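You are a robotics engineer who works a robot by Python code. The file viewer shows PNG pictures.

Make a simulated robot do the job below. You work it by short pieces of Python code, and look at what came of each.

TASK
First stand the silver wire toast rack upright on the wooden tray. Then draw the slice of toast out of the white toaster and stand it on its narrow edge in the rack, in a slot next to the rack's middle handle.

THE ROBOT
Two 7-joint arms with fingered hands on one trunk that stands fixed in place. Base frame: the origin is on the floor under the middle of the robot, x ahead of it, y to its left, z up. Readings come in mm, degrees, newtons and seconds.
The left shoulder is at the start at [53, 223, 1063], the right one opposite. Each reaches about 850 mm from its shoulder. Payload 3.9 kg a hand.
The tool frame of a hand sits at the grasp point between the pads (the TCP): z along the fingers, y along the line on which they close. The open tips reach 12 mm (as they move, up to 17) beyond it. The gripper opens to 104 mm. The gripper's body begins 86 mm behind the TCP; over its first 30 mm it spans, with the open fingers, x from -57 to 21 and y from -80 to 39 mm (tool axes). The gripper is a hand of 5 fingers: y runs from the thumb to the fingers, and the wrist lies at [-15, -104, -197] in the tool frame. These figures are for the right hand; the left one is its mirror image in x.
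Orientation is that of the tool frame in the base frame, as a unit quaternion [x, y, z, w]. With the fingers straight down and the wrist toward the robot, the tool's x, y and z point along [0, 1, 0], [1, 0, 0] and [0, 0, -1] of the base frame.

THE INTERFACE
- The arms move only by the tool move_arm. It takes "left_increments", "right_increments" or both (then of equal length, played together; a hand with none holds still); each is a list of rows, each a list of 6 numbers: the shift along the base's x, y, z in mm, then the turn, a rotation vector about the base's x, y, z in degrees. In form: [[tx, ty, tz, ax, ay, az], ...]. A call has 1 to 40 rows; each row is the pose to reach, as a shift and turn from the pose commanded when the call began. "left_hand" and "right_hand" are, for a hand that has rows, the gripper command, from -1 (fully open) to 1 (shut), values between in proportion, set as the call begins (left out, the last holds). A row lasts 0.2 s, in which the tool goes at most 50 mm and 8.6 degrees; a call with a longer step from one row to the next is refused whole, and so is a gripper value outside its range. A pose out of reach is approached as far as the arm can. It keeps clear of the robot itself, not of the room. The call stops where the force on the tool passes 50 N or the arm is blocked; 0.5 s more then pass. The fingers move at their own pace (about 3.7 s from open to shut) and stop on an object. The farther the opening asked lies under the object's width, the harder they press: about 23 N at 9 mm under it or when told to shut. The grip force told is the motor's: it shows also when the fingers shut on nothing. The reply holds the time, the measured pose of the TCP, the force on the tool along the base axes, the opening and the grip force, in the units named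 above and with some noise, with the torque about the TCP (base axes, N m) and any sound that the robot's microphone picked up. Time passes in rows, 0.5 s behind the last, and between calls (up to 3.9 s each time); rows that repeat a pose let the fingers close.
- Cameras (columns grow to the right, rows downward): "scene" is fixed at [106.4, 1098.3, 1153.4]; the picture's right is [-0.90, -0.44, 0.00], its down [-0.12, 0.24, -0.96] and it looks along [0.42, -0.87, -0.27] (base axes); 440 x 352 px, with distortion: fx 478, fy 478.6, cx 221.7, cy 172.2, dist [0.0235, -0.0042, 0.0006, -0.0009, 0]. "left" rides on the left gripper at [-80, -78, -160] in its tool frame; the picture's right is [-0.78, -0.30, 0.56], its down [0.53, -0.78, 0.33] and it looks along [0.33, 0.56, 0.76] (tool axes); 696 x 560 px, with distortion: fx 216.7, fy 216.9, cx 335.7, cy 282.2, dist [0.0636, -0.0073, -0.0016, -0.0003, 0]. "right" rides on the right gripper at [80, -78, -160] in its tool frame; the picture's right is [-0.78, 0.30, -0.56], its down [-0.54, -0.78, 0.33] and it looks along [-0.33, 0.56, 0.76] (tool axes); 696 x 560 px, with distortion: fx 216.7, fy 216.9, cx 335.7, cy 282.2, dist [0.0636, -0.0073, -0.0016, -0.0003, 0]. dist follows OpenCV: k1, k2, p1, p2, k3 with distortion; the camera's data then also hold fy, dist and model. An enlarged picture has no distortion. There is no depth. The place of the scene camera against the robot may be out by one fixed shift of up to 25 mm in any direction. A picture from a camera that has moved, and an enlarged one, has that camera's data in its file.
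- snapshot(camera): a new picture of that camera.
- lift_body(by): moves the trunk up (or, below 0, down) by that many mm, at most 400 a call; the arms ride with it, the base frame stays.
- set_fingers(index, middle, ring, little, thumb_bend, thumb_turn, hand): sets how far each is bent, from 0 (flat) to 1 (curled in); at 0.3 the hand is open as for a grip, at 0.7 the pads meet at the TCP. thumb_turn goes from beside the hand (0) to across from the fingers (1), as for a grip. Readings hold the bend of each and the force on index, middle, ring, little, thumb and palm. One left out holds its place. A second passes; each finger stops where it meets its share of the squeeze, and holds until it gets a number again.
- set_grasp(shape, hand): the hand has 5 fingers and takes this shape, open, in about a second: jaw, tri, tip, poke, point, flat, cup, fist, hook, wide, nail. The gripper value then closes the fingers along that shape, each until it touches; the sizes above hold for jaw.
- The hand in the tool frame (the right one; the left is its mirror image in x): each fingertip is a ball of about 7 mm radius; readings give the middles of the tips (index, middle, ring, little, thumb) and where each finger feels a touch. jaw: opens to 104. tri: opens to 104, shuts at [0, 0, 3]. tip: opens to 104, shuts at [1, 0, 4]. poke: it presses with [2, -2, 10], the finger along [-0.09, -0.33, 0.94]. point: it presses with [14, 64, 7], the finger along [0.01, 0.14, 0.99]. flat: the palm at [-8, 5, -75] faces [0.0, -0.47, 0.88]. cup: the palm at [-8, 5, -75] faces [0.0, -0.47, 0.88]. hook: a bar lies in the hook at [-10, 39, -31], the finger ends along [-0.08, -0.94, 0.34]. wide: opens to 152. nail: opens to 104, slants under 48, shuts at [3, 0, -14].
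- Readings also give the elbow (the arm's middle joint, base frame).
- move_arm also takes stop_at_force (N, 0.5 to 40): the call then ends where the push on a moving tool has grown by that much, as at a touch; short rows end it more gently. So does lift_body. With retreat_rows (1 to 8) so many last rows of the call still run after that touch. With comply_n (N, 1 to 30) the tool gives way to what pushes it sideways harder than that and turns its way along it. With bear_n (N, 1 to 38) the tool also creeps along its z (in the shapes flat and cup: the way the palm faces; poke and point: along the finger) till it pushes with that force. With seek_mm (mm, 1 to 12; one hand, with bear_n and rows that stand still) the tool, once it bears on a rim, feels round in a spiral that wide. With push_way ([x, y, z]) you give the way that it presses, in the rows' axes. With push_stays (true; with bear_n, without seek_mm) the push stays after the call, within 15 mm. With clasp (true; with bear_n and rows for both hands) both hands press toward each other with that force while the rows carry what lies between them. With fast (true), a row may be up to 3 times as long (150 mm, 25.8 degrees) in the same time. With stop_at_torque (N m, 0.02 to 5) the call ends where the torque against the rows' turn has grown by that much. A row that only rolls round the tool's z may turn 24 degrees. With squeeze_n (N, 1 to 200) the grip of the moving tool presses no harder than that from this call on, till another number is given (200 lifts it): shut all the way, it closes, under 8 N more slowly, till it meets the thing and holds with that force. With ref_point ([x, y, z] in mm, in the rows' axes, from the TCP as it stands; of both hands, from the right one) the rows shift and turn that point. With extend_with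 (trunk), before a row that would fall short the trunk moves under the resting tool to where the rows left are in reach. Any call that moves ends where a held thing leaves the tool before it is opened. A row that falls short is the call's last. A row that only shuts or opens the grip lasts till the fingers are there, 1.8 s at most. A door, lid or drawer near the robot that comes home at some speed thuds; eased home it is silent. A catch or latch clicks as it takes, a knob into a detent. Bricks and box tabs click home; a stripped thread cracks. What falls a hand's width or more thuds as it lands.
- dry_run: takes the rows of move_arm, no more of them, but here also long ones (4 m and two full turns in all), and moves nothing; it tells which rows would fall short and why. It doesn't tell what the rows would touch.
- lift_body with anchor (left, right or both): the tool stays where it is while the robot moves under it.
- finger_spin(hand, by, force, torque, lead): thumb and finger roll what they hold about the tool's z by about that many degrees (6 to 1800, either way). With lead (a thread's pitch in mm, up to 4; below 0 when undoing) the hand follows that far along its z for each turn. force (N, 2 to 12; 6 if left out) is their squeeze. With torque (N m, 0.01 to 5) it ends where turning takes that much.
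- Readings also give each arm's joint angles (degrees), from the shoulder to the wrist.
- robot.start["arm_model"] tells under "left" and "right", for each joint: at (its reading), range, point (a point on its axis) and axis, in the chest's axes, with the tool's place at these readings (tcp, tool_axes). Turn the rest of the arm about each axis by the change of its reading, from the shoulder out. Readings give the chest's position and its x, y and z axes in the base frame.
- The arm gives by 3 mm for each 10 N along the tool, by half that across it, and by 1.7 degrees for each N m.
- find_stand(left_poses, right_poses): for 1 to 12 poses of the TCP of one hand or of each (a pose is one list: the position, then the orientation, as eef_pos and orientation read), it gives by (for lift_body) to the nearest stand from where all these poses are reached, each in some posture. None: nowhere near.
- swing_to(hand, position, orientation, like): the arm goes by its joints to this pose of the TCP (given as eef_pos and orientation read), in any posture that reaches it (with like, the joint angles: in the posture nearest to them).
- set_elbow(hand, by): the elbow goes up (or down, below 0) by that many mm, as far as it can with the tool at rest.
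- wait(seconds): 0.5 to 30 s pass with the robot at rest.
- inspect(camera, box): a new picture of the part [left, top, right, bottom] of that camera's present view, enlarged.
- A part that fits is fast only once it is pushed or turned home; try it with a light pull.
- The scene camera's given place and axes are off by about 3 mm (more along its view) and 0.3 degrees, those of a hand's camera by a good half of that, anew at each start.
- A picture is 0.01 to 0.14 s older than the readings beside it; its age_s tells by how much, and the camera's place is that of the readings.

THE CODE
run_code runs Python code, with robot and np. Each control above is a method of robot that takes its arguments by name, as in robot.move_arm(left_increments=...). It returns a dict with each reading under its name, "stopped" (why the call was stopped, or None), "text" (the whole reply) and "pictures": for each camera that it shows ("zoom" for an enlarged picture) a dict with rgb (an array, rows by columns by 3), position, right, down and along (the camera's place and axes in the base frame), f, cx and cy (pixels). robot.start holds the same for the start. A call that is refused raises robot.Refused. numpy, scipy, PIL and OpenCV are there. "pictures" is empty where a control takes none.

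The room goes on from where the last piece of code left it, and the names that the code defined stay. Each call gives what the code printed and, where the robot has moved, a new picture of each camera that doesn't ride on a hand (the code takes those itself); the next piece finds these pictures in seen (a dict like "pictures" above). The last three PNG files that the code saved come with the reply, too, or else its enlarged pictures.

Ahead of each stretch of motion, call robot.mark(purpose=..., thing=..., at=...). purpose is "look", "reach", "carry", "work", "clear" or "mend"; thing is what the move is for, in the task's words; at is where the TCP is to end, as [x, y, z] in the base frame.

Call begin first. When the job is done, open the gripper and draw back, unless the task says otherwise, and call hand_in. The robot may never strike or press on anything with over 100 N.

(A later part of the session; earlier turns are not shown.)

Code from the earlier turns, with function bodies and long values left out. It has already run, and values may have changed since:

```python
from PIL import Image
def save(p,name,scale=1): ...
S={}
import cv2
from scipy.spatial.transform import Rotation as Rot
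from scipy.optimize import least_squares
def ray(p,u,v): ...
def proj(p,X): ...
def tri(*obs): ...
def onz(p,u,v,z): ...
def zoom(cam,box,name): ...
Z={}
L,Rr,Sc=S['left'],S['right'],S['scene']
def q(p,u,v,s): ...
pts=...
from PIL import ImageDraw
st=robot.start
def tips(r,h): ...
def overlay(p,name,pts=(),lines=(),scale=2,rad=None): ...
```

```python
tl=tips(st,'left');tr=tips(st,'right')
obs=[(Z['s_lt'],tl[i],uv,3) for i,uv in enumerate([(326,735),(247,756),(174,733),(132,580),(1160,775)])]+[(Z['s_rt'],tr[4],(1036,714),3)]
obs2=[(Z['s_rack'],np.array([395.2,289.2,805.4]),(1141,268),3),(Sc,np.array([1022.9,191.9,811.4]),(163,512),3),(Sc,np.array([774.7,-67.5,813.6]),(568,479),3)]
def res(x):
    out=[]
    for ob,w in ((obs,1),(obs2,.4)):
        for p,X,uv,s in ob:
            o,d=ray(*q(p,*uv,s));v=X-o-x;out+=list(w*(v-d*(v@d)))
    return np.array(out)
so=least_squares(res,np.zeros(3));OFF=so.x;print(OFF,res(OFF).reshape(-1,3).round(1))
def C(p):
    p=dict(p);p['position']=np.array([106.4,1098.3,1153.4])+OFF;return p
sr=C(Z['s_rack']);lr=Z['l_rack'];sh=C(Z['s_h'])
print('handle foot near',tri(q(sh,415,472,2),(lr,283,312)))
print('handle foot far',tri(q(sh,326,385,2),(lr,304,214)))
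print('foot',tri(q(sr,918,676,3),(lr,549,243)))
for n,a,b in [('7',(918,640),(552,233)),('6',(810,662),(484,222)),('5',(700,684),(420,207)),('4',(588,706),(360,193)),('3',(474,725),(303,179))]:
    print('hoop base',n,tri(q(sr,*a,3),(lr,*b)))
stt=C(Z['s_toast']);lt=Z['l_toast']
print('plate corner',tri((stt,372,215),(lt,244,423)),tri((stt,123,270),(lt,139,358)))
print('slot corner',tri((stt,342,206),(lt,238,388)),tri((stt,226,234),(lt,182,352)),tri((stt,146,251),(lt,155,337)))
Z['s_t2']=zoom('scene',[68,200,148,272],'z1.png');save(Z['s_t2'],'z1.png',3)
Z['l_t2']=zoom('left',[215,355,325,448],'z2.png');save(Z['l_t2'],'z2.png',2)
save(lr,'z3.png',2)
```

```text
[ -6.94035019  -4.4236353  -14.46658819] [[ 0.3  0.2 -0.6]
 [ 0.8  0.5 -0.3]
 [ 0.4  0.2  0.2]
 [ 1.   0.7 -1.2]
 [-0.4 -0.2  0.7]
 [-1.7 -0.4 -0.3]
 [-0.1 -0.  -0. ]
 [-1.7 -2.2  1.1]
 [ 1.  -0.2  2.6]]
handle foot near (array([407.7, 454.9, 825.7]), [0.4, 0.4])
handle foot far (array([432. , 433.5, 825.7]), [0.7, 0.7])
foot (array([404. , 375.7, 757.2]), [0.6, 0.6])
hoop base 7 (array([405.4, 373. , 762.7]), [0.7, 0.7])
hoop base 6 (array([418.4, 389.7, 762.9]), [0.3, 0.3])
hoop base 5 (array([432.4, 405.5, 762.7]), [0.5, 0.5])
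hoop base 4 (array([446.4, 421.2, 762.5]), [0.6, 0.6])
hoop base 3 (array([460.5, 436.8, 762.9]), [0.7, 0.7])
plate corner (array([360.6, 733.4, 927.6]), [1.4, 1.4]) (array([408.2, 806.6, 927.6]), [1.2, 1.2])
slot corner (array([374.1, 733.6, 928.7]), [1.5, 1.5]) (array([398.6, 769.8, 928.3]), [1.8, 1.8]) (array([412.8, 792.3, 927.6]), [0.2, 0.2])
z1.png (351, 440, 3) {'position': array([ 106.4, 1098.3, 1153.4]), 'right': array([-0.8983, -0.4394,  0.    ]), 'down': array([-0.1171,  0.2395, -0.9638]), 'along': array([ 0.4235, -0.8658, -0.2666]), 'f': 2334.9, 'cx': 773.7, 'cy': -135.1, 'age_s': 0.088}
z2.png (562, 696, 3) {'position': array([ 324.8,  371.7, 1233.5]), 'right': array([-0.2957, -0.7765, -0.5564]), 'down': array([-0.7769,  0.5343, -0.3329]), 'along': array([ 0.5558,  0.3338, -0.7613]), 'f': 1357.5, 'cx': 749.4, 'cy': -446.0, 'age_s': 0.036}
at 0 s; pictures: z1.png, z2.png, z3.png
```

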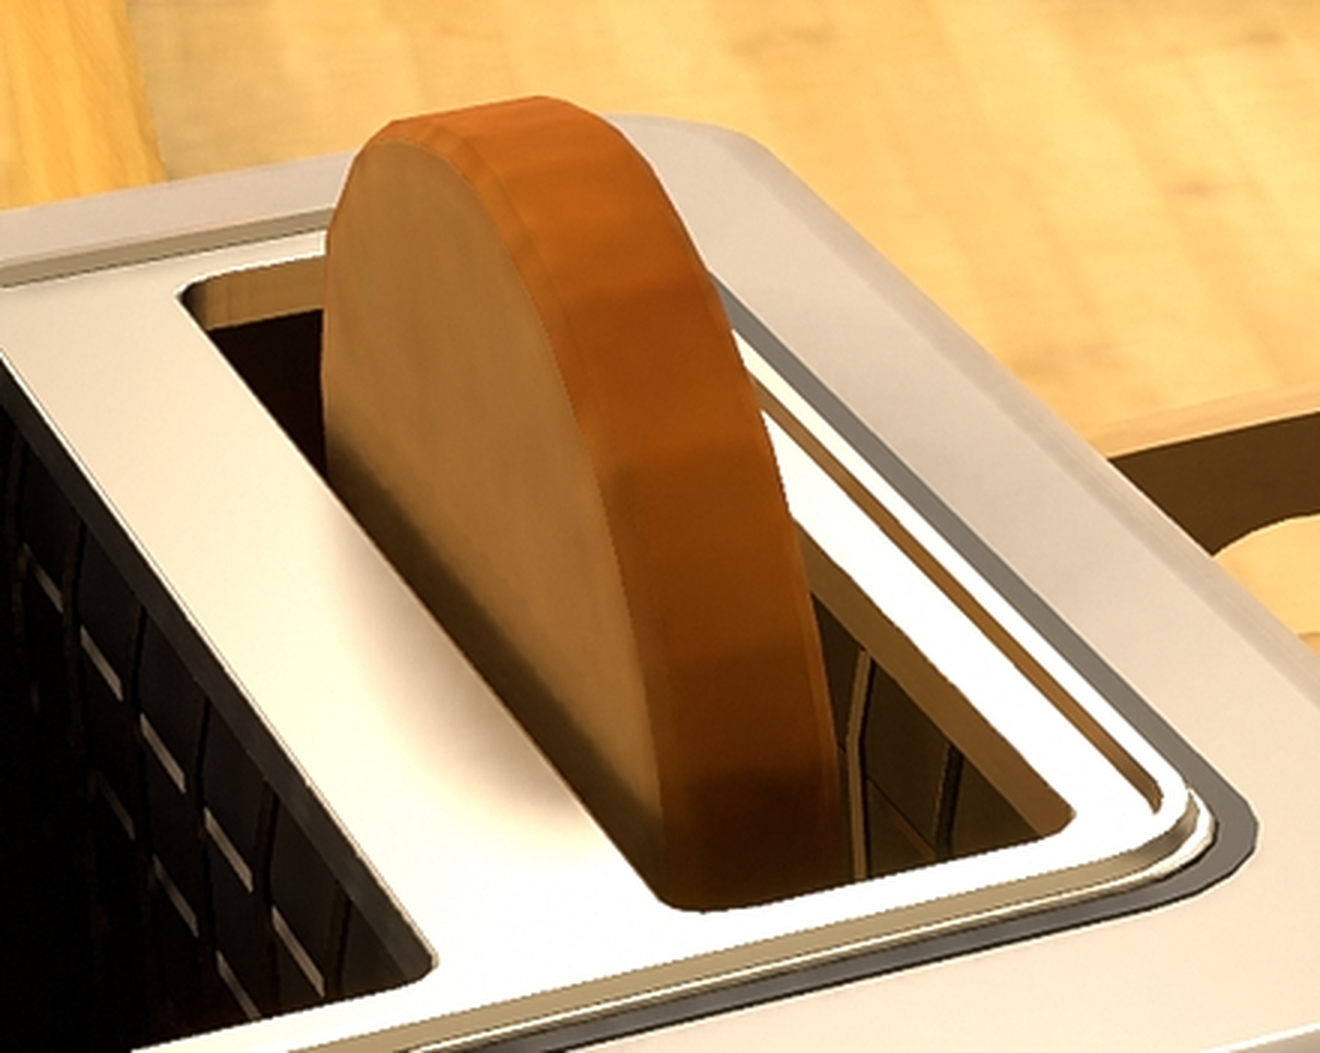

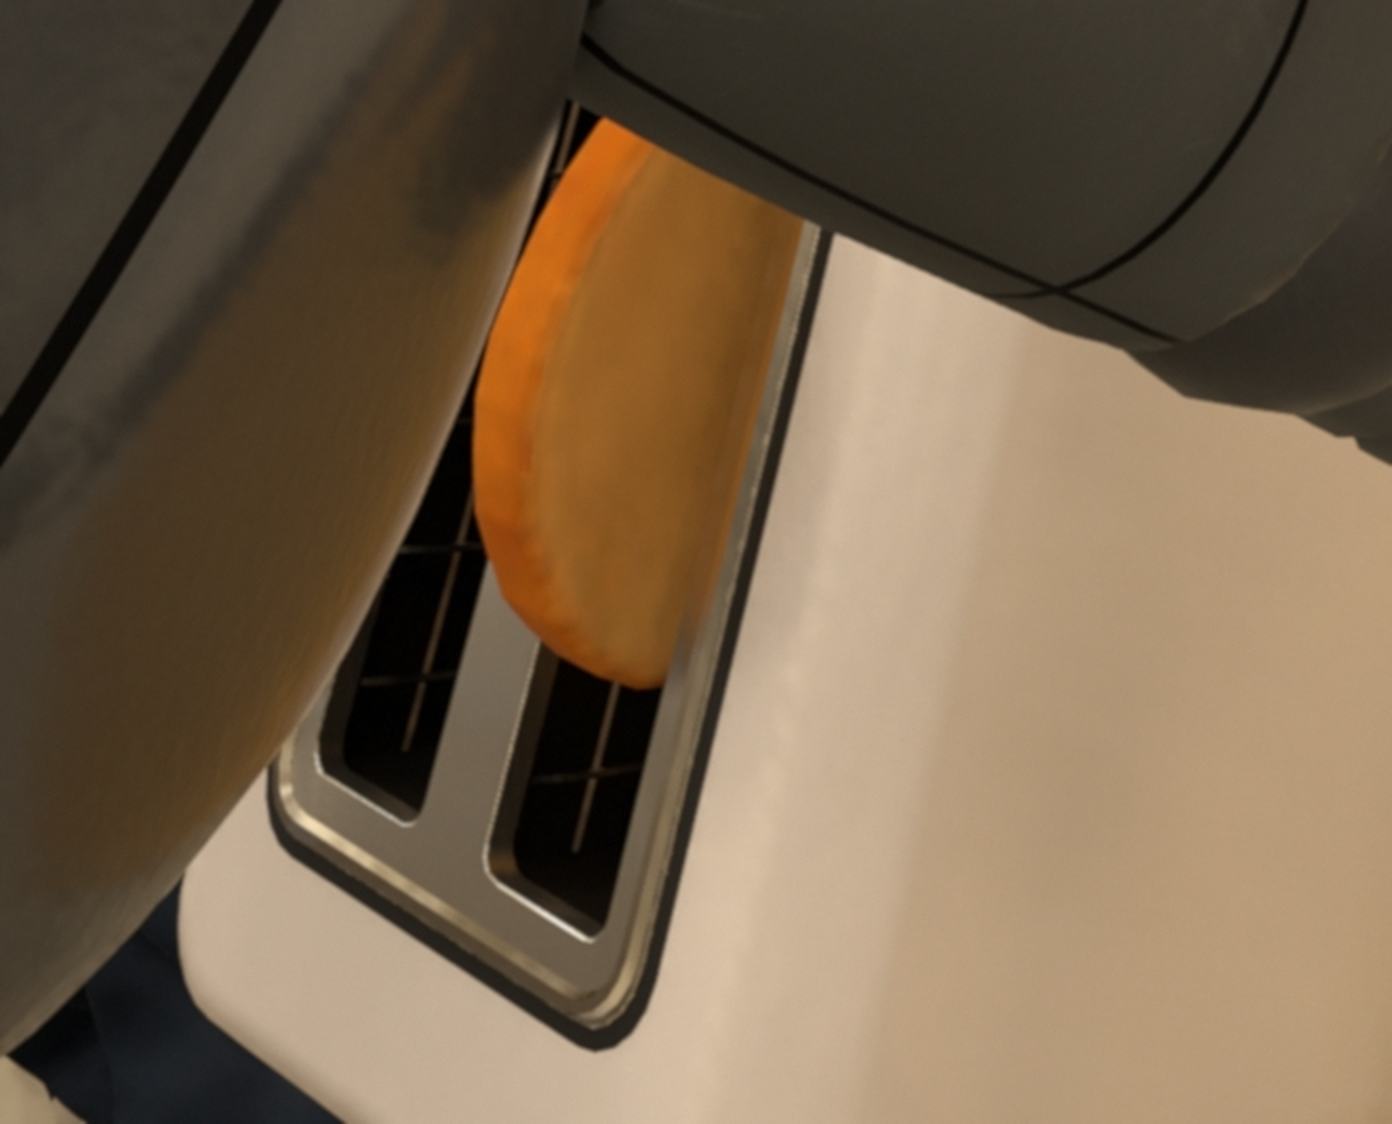

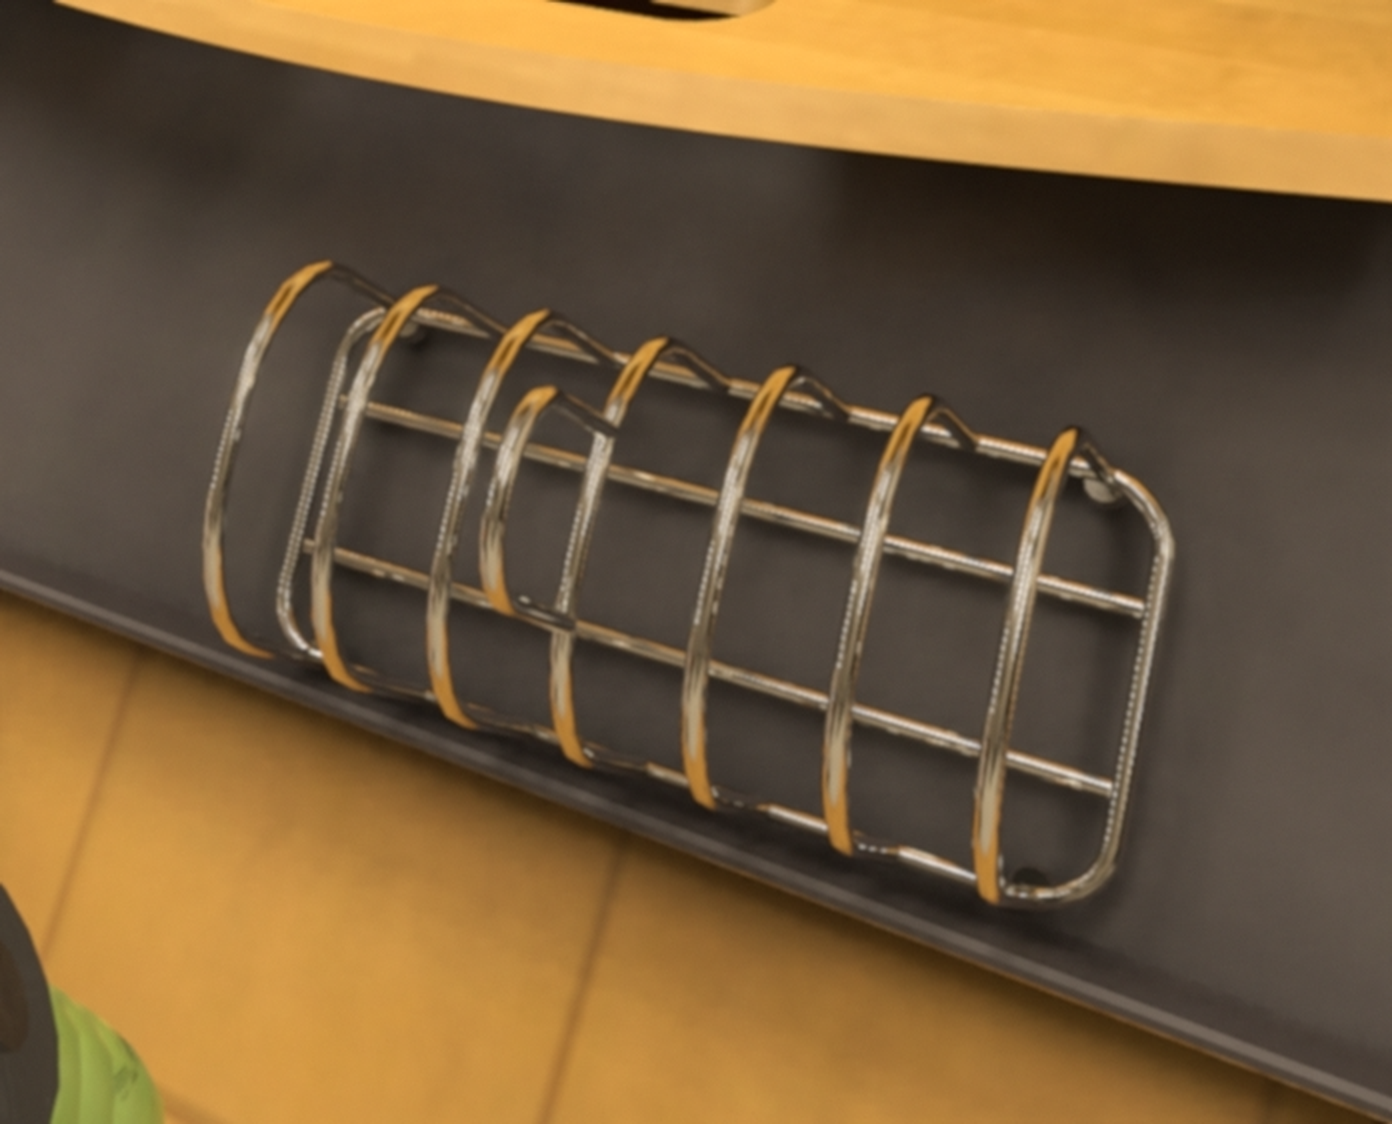

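```python
s2=C(Z['s_t2']);l2=Z['l_t2']
for n,uv in [('slot far-left',(176,292)),('left edge a',(325,478)),('left edge b',(655,895)),('right edge a',(792,515)),('right edge b',(1072,812)),('near a',(720,910)),('near b',(1040,838)),('far a',(215,274)),('far b',(322,256))]:
    print(n,onz(*q(s2,*uv,3),928.3))
def rack_model(c,yaw,zb,hw=35,pitch=21,hh=68,ht=109,hr=16.2,Rm=None):
    a=np.radians(yaw);R=Rot.from_euler('z',a).as_matrix() if Rm is None else Rm
    Ls=[];t=np.linspace(0,np.pi,25)
    for i in range(-3,4):
        Ls.append(np.array([[i*pitch,hw,0]]+[[i*pitch,hw*np.cos(x),hh-hw+hw*np.sin(x)] for x in t]+[[i*pitch,-hw,0]]))
    Ls.append(np.array([[0,hr,hh-4]]+[[0,hr*np.cos(x),ht-hr+hr*np.sin(x)] for x in t]+[[0,-hr,hh-4]]))
    for y in (-hw,-14,14,hw): Ls.append(np.array([[-73,y,0],[73,y,0]],float))
    return [l@R.T+np.array([c[0],c[1],zb]) for l in Ls]
M=rack_model((419.9,444.2),49,762)
overlay(sr,'z1.png',lines=M,scale=3);overlay(lr,'z2.png',lines=M,scale=2)
```

```text
slot far-left [498.8 682.7 928.3]
left edge a [460.4 708.2 928.3]
left edge b [390.6 754.9 928.3]
right edge a [423.3 698.2 928.3]
right edge b [373.  731.9 928.3]
near a [385.2 754.8 928.3]
near b [372.5 736.2 928.3]
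far a [498.8 678.1 928.3]
far b [493.7 670.9 928.3]
at 0 s; pictures: z1.png, z2.png
```

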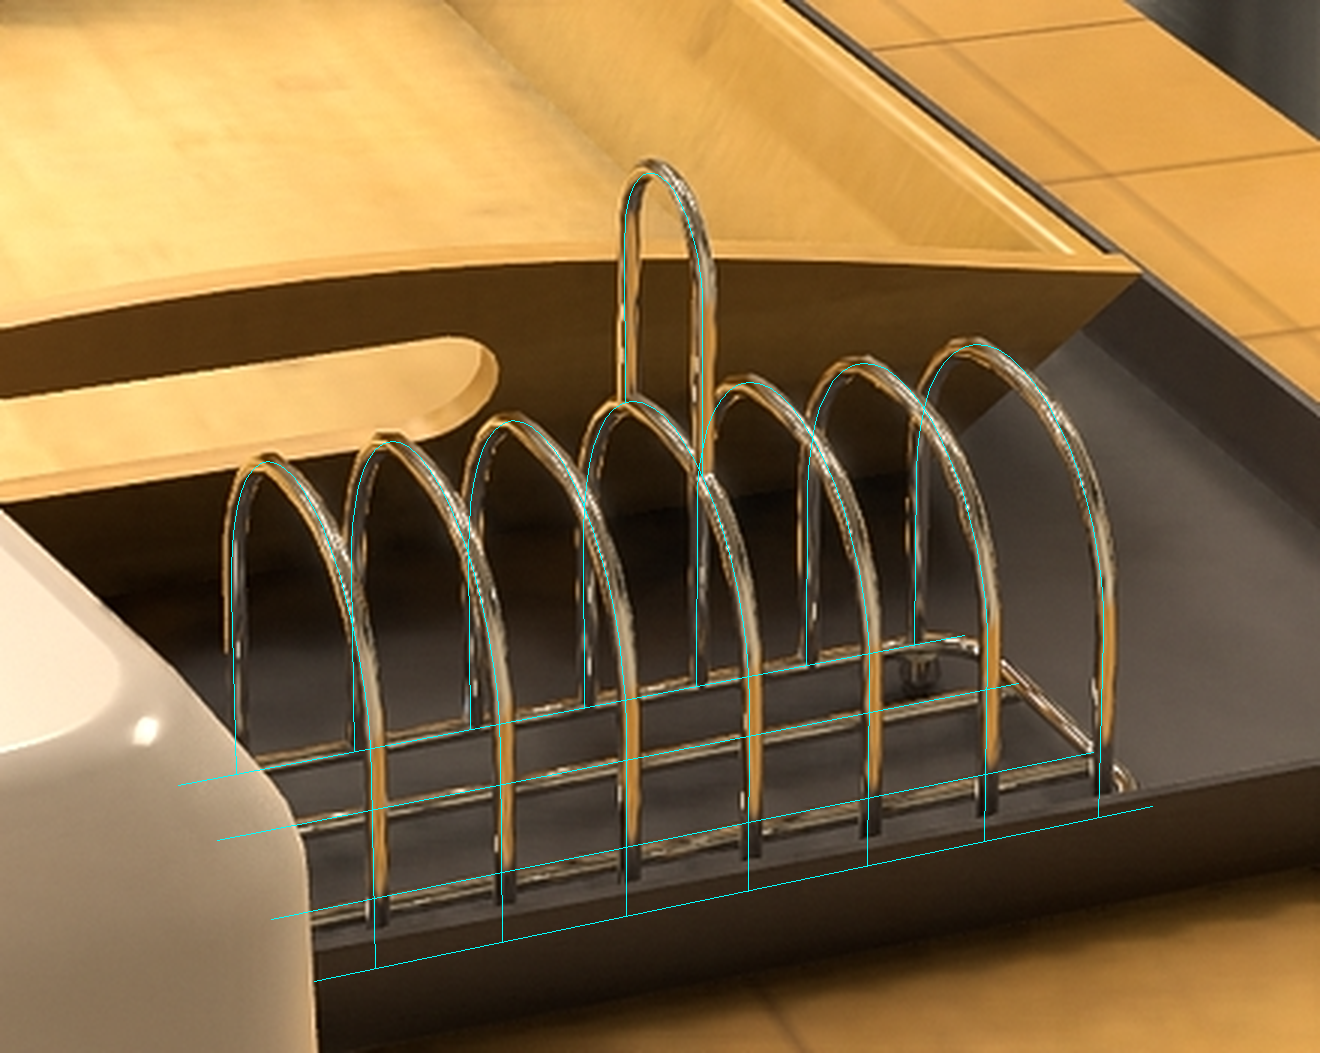

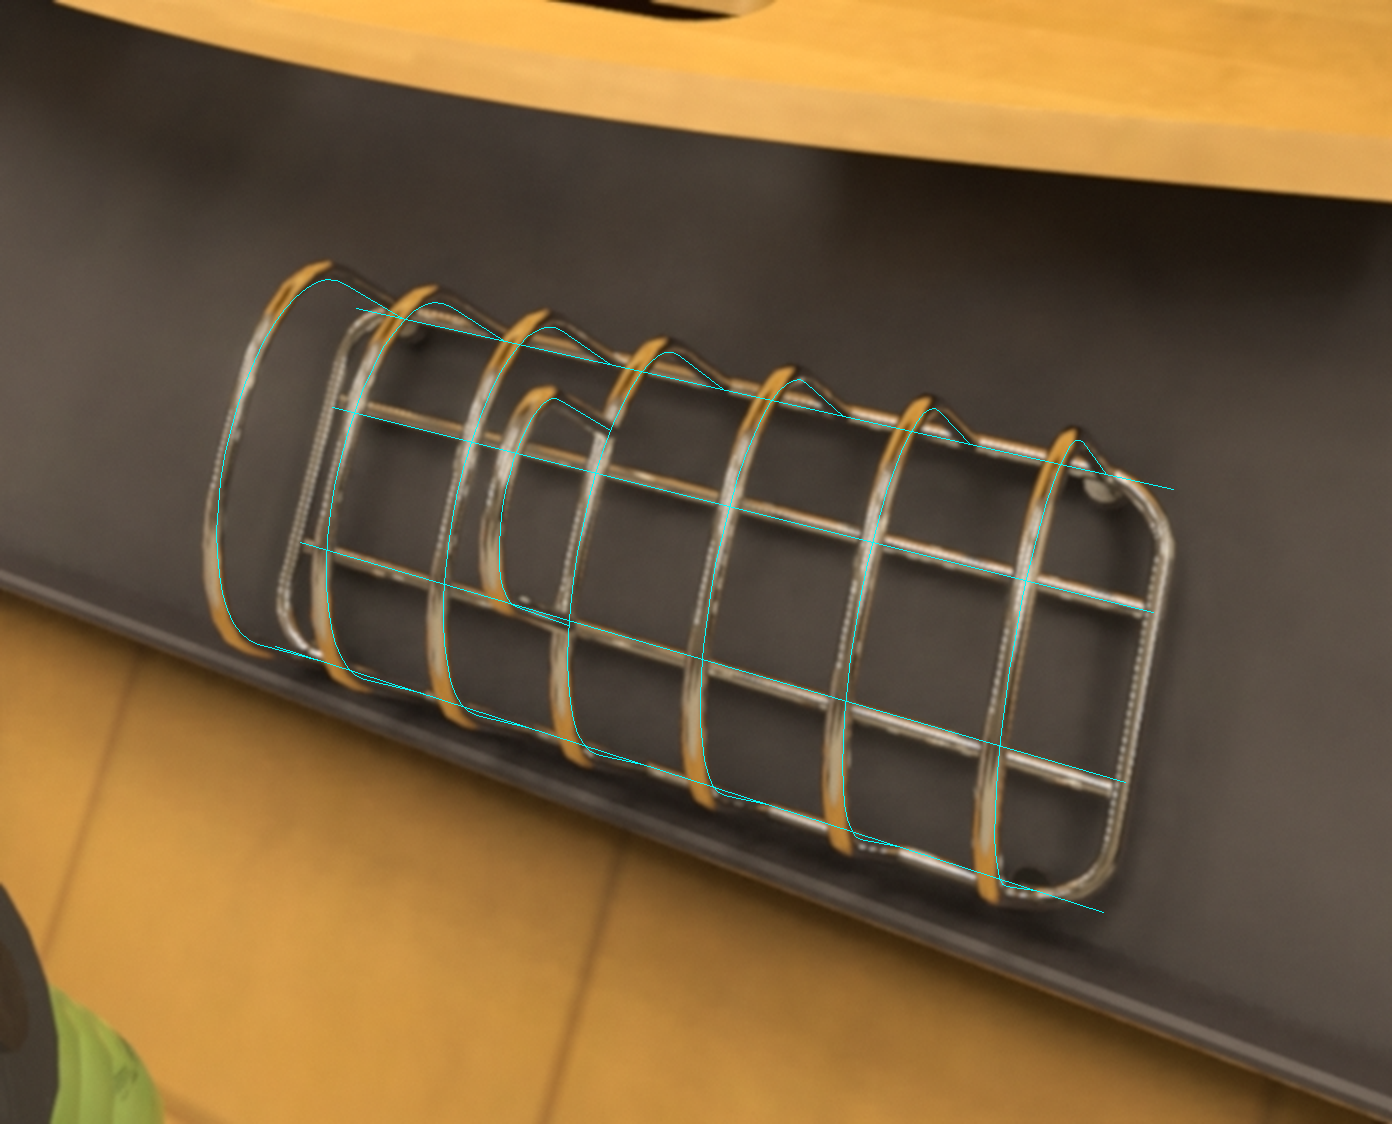

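```python
an=np.radians(56.3);nT=np.array([np.cos(an),np.sin(an),0]);xT=np.array([-np.sin(an),np.cos(an),0])
def onplane(p,u,v,P0,n):
    o,d=ray(p,u,v);return o+d*((P0-o)@n)/(d@n)
far=[(325,470),(322,380),(326,250),(345,180),(380,140),(430,150),(480,200),(530,290),(575,400),(610,520),(640,650),(658,780),(664,880)]
near=[(648,148),(600,230),(560,310),(538,390),(528,470),(535,540),(555,600),(590,650),(640,686)]
sil=[(604,118),(540,215),(495,320),(476,410),(476,500),(500,590),(545,642),(600,678)]
silS=[(540,97),(600,118),(650,170),(710,275),(765,420),(805,580),(835,750),(842,870)]
for tilt in (0,4):
  for a in (843,):
    n=nT*np.cos(np.radians(tilt))-np.array([0,0,1])*np.sin(np.radians(tilt))
    P0=nT*a+[0,0,928]
    print('tilt',tilt)
    for nm,p,s,lst,dd in [('far',s2,3,far,0),('silS',s2,3,silS,-12.5),('near',l2,2,near,-13),('sil',l2,2,sil,-1)]:
        X=np.array([onplane(*q(p,*uv,s),P0+dd*n,n) for uv in lst])
        print(nm,[(round(x@xT),round(x[2])) for x in X])
def Rdown(yaw,pitch=0,roll=0):
    R0=Rot.from_matrix(np.array([[0,1,0],[1,0,0],[0,0,-1]]).T)
    return Rot.from_euler('z',yaw,degrees=True)*R0*Rot.from_euler('xy',[pitch,roll],degrees=True)
poses=[[420,445,872]+list(Rdown(49).as_quat()),[625,290,882]+list(Rdown(35).as_quat()),[455,703,952]+list(Rdown(56).as_quat()),[455,703,1060]+list(Rdown(56).as_quat())]
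print(robot.find_stand(left_poses=poses)['text'])
```

```text
tilt 0
far [(3, 926), (4, 934), (9, 947), (17, 955), (28, 962), (43, 965), (55, 966), (67, 963), (76, 958), (83, 951), (88, 944), (90, 935), (90, 927)]
silS [(27, 962), (43, 965), (55, 965), (68, 962), (79, 954), (86, 945), (90, 934), (90, 925)]
near [(-7, 946), (5, 951), (16, 954), (26, 954), (37, 952), (46, 948), (55, 941), (62, 933), (68, 922)]
sil [(-9, 945), (5, 952), (20, 955), (32, 954), (44, 950), (57, 942), (65, 931), (71, 919)]
tilt 4
far [(2, 926), (7, 935), (15, 949), (26, 958), (39, 965), (54, 969), (67, 970), (77, 966), (85, 961), (90, 954), (93, 946), (92, 936), (90, 927)]
silS [(37, 966), (53, 969), (65, 969), (76, 965), (85, 957), (90, 947), (91, 935), (89, 925)]
near [(-7, 945), (5, 949), (16, 953), (27, 953), (37, 951), (47, 947), (55, 941), (62, 932), (68, 922)]
sil [(-9, 944), (6, 951), (20, 954), (32, 953), (45, 949), (57, 941), (65, 931), (70, 919)]
by: 0.0
at 0 s; pictures: scene
```

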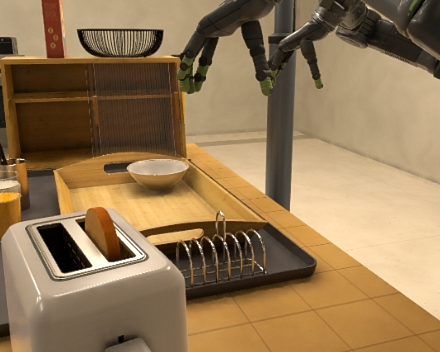

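```python
def tres(x,show=False):
    a,tilt,th,cx,cz,ra,rb=x
    n=nT*np.cos(np.radians(tilt))-np.array([0,0,1])*np.sin(np.radians(tilt));P0=nT*a+[0,0,928];out=[]
    for nm,p,s,lst,dd,ins in [('far',s2,3,far,0,1),('silS',s2,3,silS,-th+1,0),('near',l2,2,near,-th,1),('sil',l2,2,sil,-1,0)]:
        X=np.array([onplane(*q(p,*uv,s),P0+dd*n,n) for uv in lst])
        if show:print(nm,[(round(x@xT),round(x[2])) for x in X])
        out+=list((np.hypot((X@xT-cx)/ra,(X[:,2]-cz)/rb)-1)*45+ins)
    return out
so=least_squares(tres,[839,1,13,30,915,48,45]);print(so.x,np.std(so.fun));tres(so.x,True)
print('slot ends',np.array([385.2,754.8,0])@xT,np.array([498.8,678.1,0])@xT)
```

```text
[8.36429169e+02 5.36431050e-01 1.33833423e+01 2.16458486e+01
 9.13356563e+02 4.78955975e+01 4.62934563e+01] 1.1195732927853235
far [(-26, 914), (-24, 923), (-18, 936), (-10, 945), (3, 952), (18, 956), (31, 957), (43, 953), (53, 948), (60, 941), (65, 933), (67, 924), (66, 916)]
silS [(4, 954), (21, 958), (33, 957), (47, 953), (58, 946), (65, 936), (69, 924), (69, 915)]
near [(-8, 951), (3, 956), (14, 959), (25, 960), (35, 958), (44, 953), (52, 947), (59, 939), (65, 928)]
sil [(-10, 950), (4, 957), (18, 960), (30, 959), (42, 955), (55, 947), (62, 937), (68, 925)]
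slot ends 98.32784599308805 -38.73870986619628
at 0 s; pictures: none, as the robot has not moved
```

```python
from scipy.interpolate import PchipInterpolator
cur={'r':st}
def pose(r=None):
    r=r or cur['r'];return np.array(r['left_eef_pos'],float),Rot.from_quat(r['left_orientation'])
def mkrows(wps,step=35,astep=6.5,nmin=2,ease=True):
    p0,R0=pose()
    K=[np.zeros(6)]+[np.r_[np.array(p)-p0,np.zeros(3) if R is None else (R*R0.inv()).as_rotvec(degrees=True)] for p,R in wps]
    K=np.array(K);d=np.diff(K,axis=0)
    s=np.r_[0,np.cumsum(np.maximum(np.maximum(np.linalg.norm(d[:,:3],axis=1)/step,np.linalg.norm(d[:,3:],axis=1)/astep),1e-3))]
    f=PchipInterpolator(s,K);n=max(nmin,int(np.ceil(s[-1])))
    while True:
        w=np.ones(n)
        if ease and n>=5: w[0]=w[-1]=.4;w[1]=w[-2]=.75
        rows=f(np.cumsum(w)/w.sum()*s[-1]);dd=np.diff(np.vstack([np.zeros(6),rows]),axis=0)
        if np.linalg.norm(dd[:,:3],axis=1).max()<=min(step*1.2,49) and np.linalg.norm(dd[:,3:],axis=1).max()<=min(astep*1.2,8.4):break
        n+=1
    return rows.round(2).tolist()
def show(r):
    cur['r']=r
    print('stopped',r['stopped'])
    print('\n'.join(l for l in r['text'].split('\n') if not l.startswith('right_') and not l.startswith('chest axes')))
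    return r
def snap(c): return robot.snapshot(camera=c)['pictures'][c]
def zoomat(cam,X,half,name,base=None):
    p=base or (C(Sc) if cam=='scene' else snap(cam));u,v=proj(p,X)[0];H,W=p['rgb'].shape[:2]
    hh=half*0.8;u=np.clip(u,half,W-half);v=np.clip(v,hh,H-hh)
    z=robot.inspect(camera=cam,box=[int(u-half),int(v-hh),int(u+half),int(v+hh)])['pictures']['zoom']
    if cam=='scene':z=C(z)
    save(z,name,3 if cam=='scene' else 2);return z
rows=mkrows([([421,443.8,900],Rdown(49))])
print(robot.dry_run(left_increments=rows)['text'])
robot.mark(purpose='reach',thing='silver wire toast rack',at=[421,444,872])
show(robot.set_grasp(shape='tri',hand='left'))
rows=mkrows([([421,443.8,900],Rdown(49))])
show(robot.move_arm(left_increments=rows,left_hand=0.35))
P=snap('left')
a=zoomat('scene',[420,445,880],60,'z1.png');b=zoomat('left',[420,445,875],110,'z2.png')
overlay(a,'z1.png',tips(cur['r'],'left'),M,3,7);overlay(b,'z2.png',tips(cur['r'],'left'),M,2,7);save(P,'z3.png',2)
Z['pre_s'],Z['pre_l'],Z['pre_full']=a,b,P
```

```text
every row is in reach
left fingertips at the last pose, as now bent (base frame): [[463.0, 482.0, 900.0], [451.0, 494.0, 899.0], [439.0, 506.0, 903.0], [426.0, 514.0, 922.0], [382.0, 398.0, 901.0]]
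stopped None
t: 0.9
left_eef_pos: [401.7, 452.1, 1072.1]
left_orientation: [0.707, 0.707, -0.001, 0.001]
left_force: [0.5, 0.4, 0.3]
left_torque: [0.01, 0.0, 0.02]
left_opening: 102.5
left_gripper_force: 0.1
left_shape: tri
left_bend: [0.31, 0.3, 0.92, 0.92, 0.3, 0.97]
left_finger forces: [0.0, 0.0, 0.0, 0.0, 0.1, 0.0]
left_fingertips: [[-8.2, 58.2, 3.1], [9.6, 59.5, 4.1], [25.1, -8.9, -49.7], [36.3, -9.5, -55.0], [-1.1, -59.0, 1.7]]
left_joint angles: [34.1, 98.6, 8.6, 108.3, 97.1, -84.5, 19.6]
left_elbow: [49.7, 544.8, 1119.4]
trunk travel left (down, up): [-186.0, 205.0]
chest position: [14.8, 2.4, 1069.6]
stopped None
t: 3.6
left_eef_pos: [419.8, 441.3, 901.2]
left_orientation: [0.35, 0.937, 0.0, 0.0]
left_force: [-0.1, 0.0, -0.1]
left_torque: [0.03, 0.0, 0.0]
left_opening: 34.6
left_gripper_force: 0.2
left_shape: tri
left_bend: [0.57, 0.57, 0.95, 0.96, 0.57, 1.0]
left_finger forces: [0.0, 0.0, 0.0, 0.0, 0.0, 0.0]
left_fingertips: [[-8.3, 24.6, 4.6], [8.8, 23.7, 1.9], [24.7, -7.2, -54.8], [36.0, -8.2, -61.5], [0.4, -24.5, 2.7]]
left_joint angles: [36.1, 75.6, -12.3, 125.8, 49.7, -105.9, 77.1]
left_elbow: [110.3, 538.3, 997.8]
left joints allow a turn about the tool's z of: [10.0, -10.0]
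trunk travel left (down, up): [-186.0, 205.0]
chest position: [15.2, 2.1, 1069.3]
at 4 s; pictures: scene, z1.png, z2.png, z3.png
```

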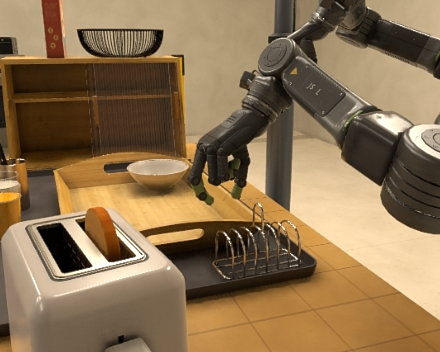

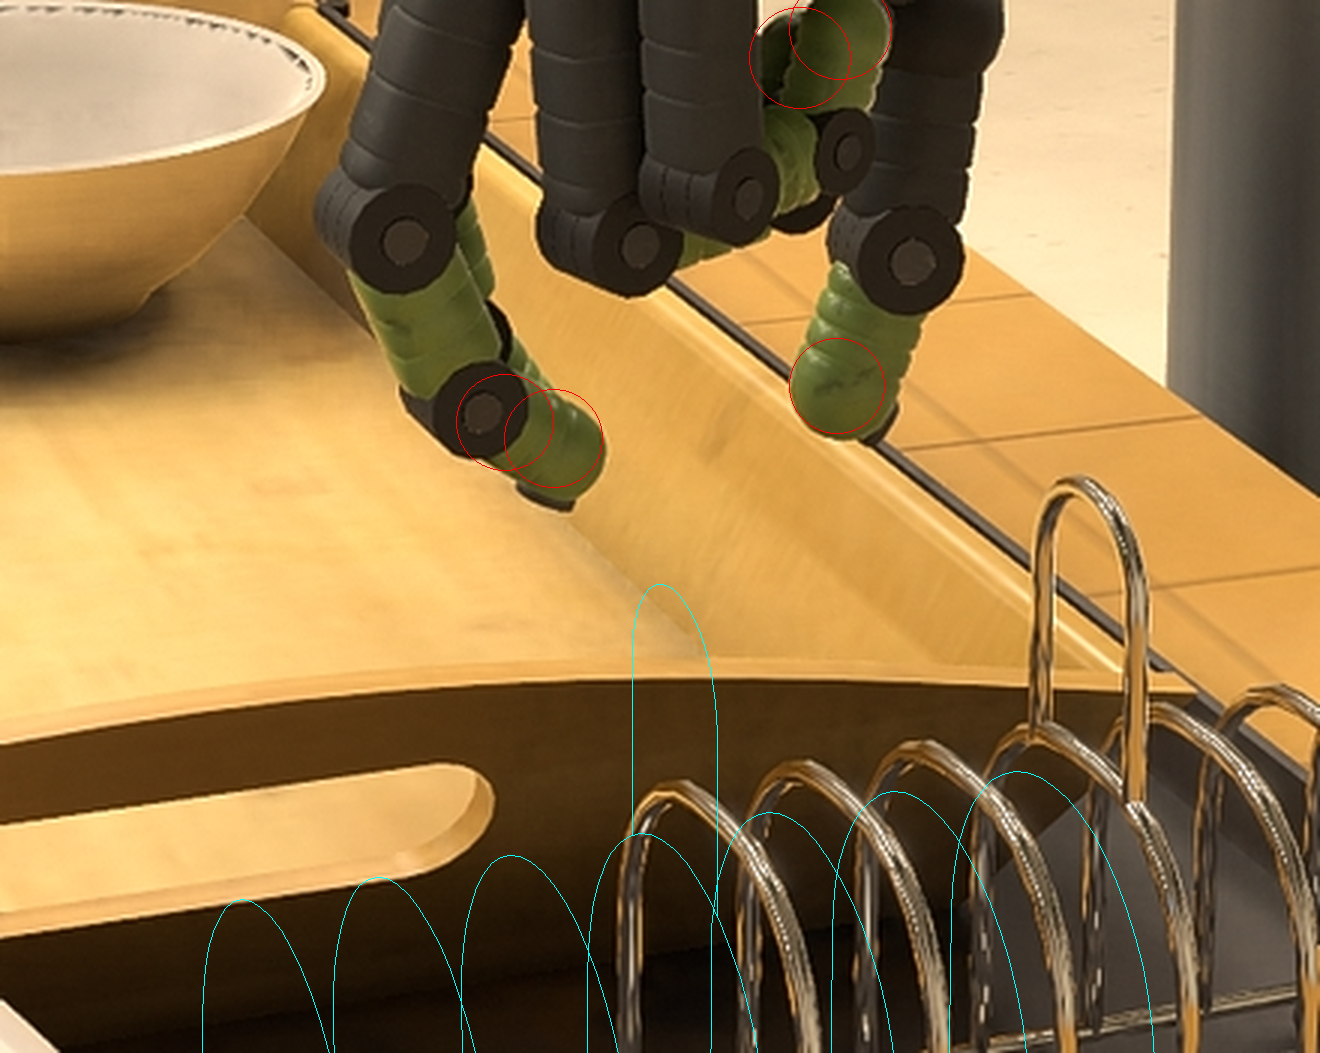

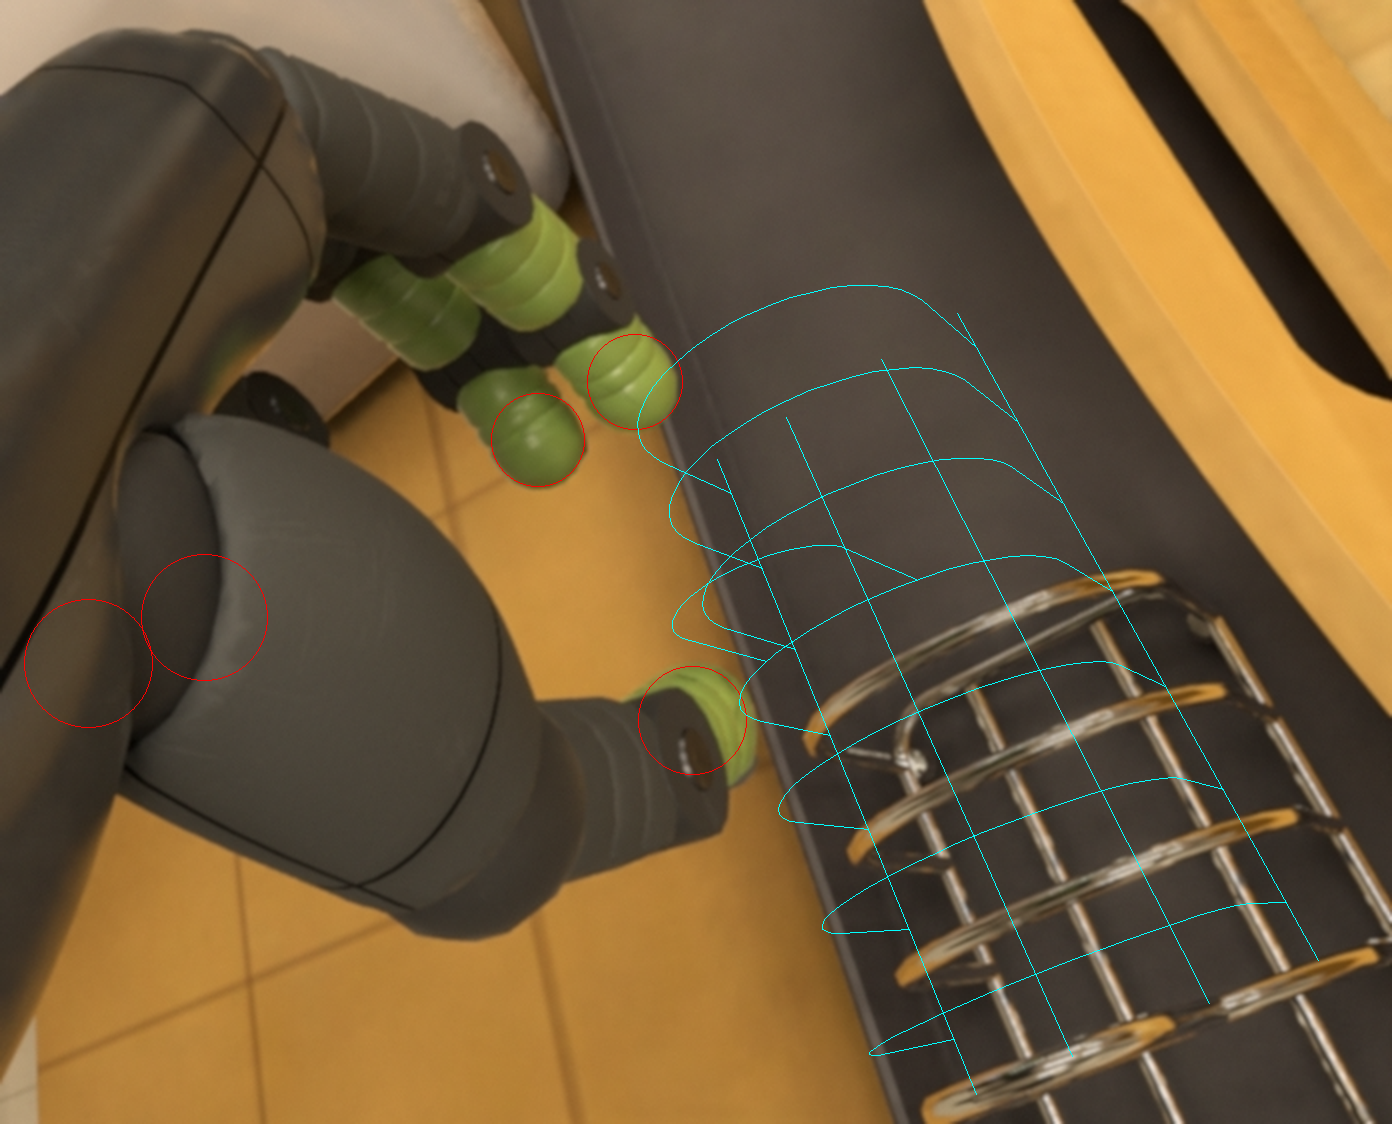

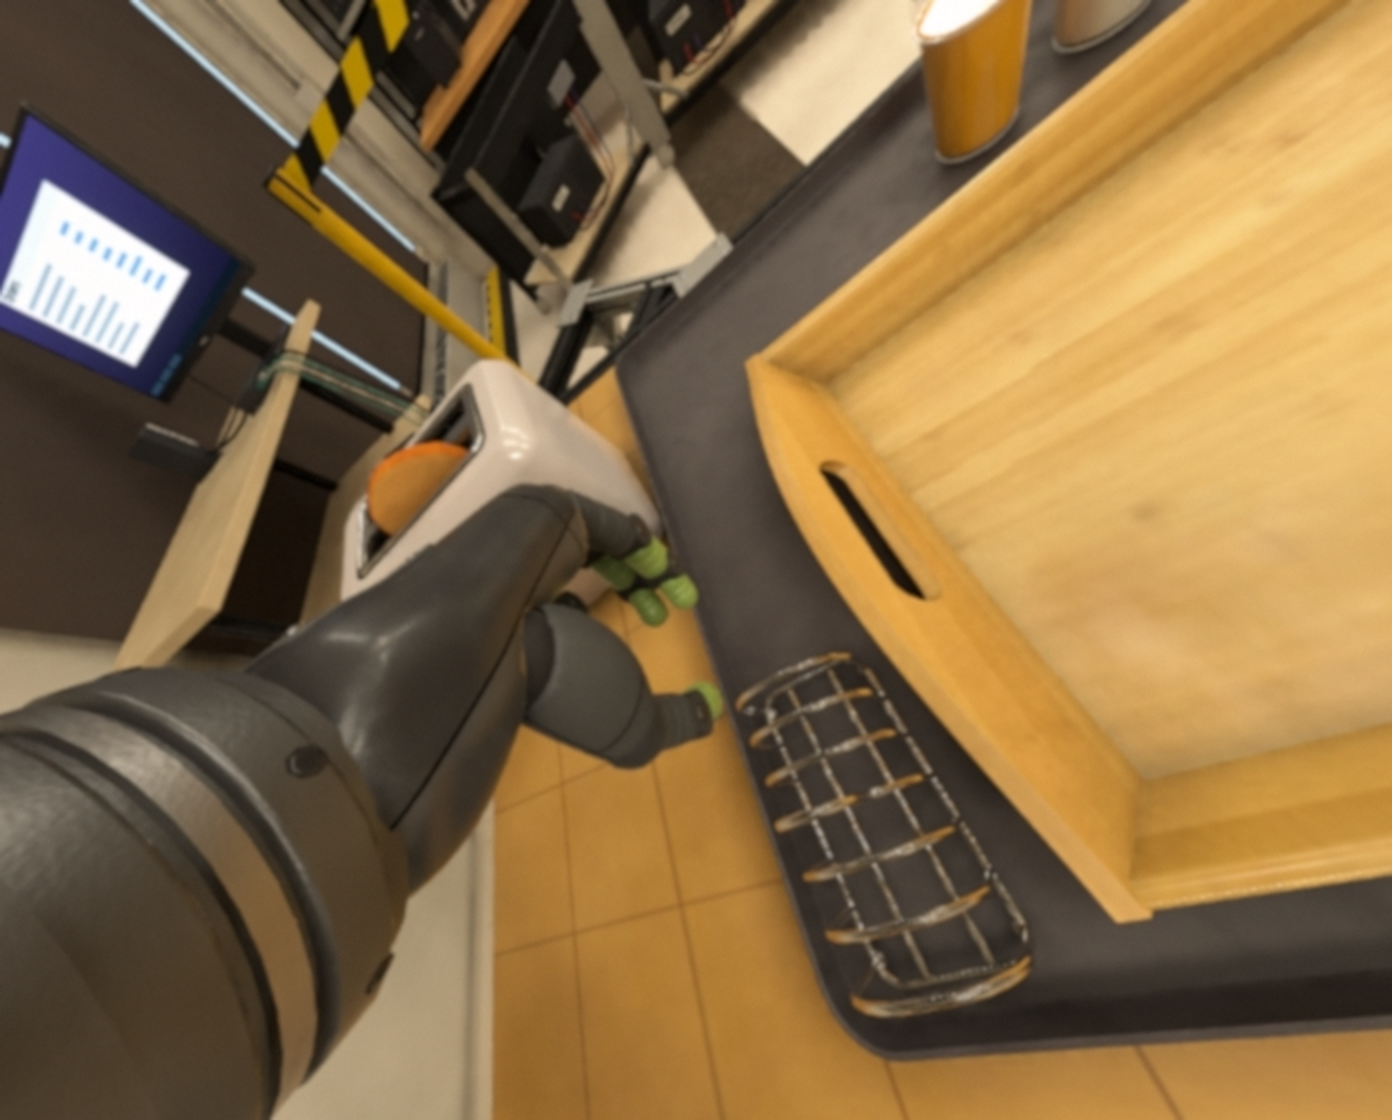

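```python
a=zoomat('scene',[378,382,815],62,'z1.png');b=zoom('left',[330,315,570,515],'z2.png');save(b,'z2.png',2)
c=zoom('left',[150,170,290,300],'z3.png');save(c,'z3.png',2)
Z['r2_s'],Z['r2_l'],Z['t3_l']=a,b,c
```

```text
z2.png (562, 696, 3) {'position': array([ 429.6,  329.9, 1061.9]), 'right': array([ 0.392 , -0.732 , -0.5572]), 'down': array([-0.9132, -0.2363, -0.332 ]), 'along': array([ 0.1114,  0.639 , -0.7611]), 'f': 642.6, 'cx': 28.1, 'cy': -93.0, 'age_s': 0.034}
z3.png (562, 696, 3) {'position': array([ 429.6,  329.9, 1061.9]), 'right': array([ 0.392 , -0.732 , -0.5572]), 'down': array([-0.9132, -0.2363, -0.332 ]), 'along': array([ 0.1114,  0.639 , -0.7611]), 'f': 954.4, 'cx': 839.5, 'cy': 483.5, 'age_s': 0.034}
at 4 s; pictures: z1.png, z2.png, z3.png
```

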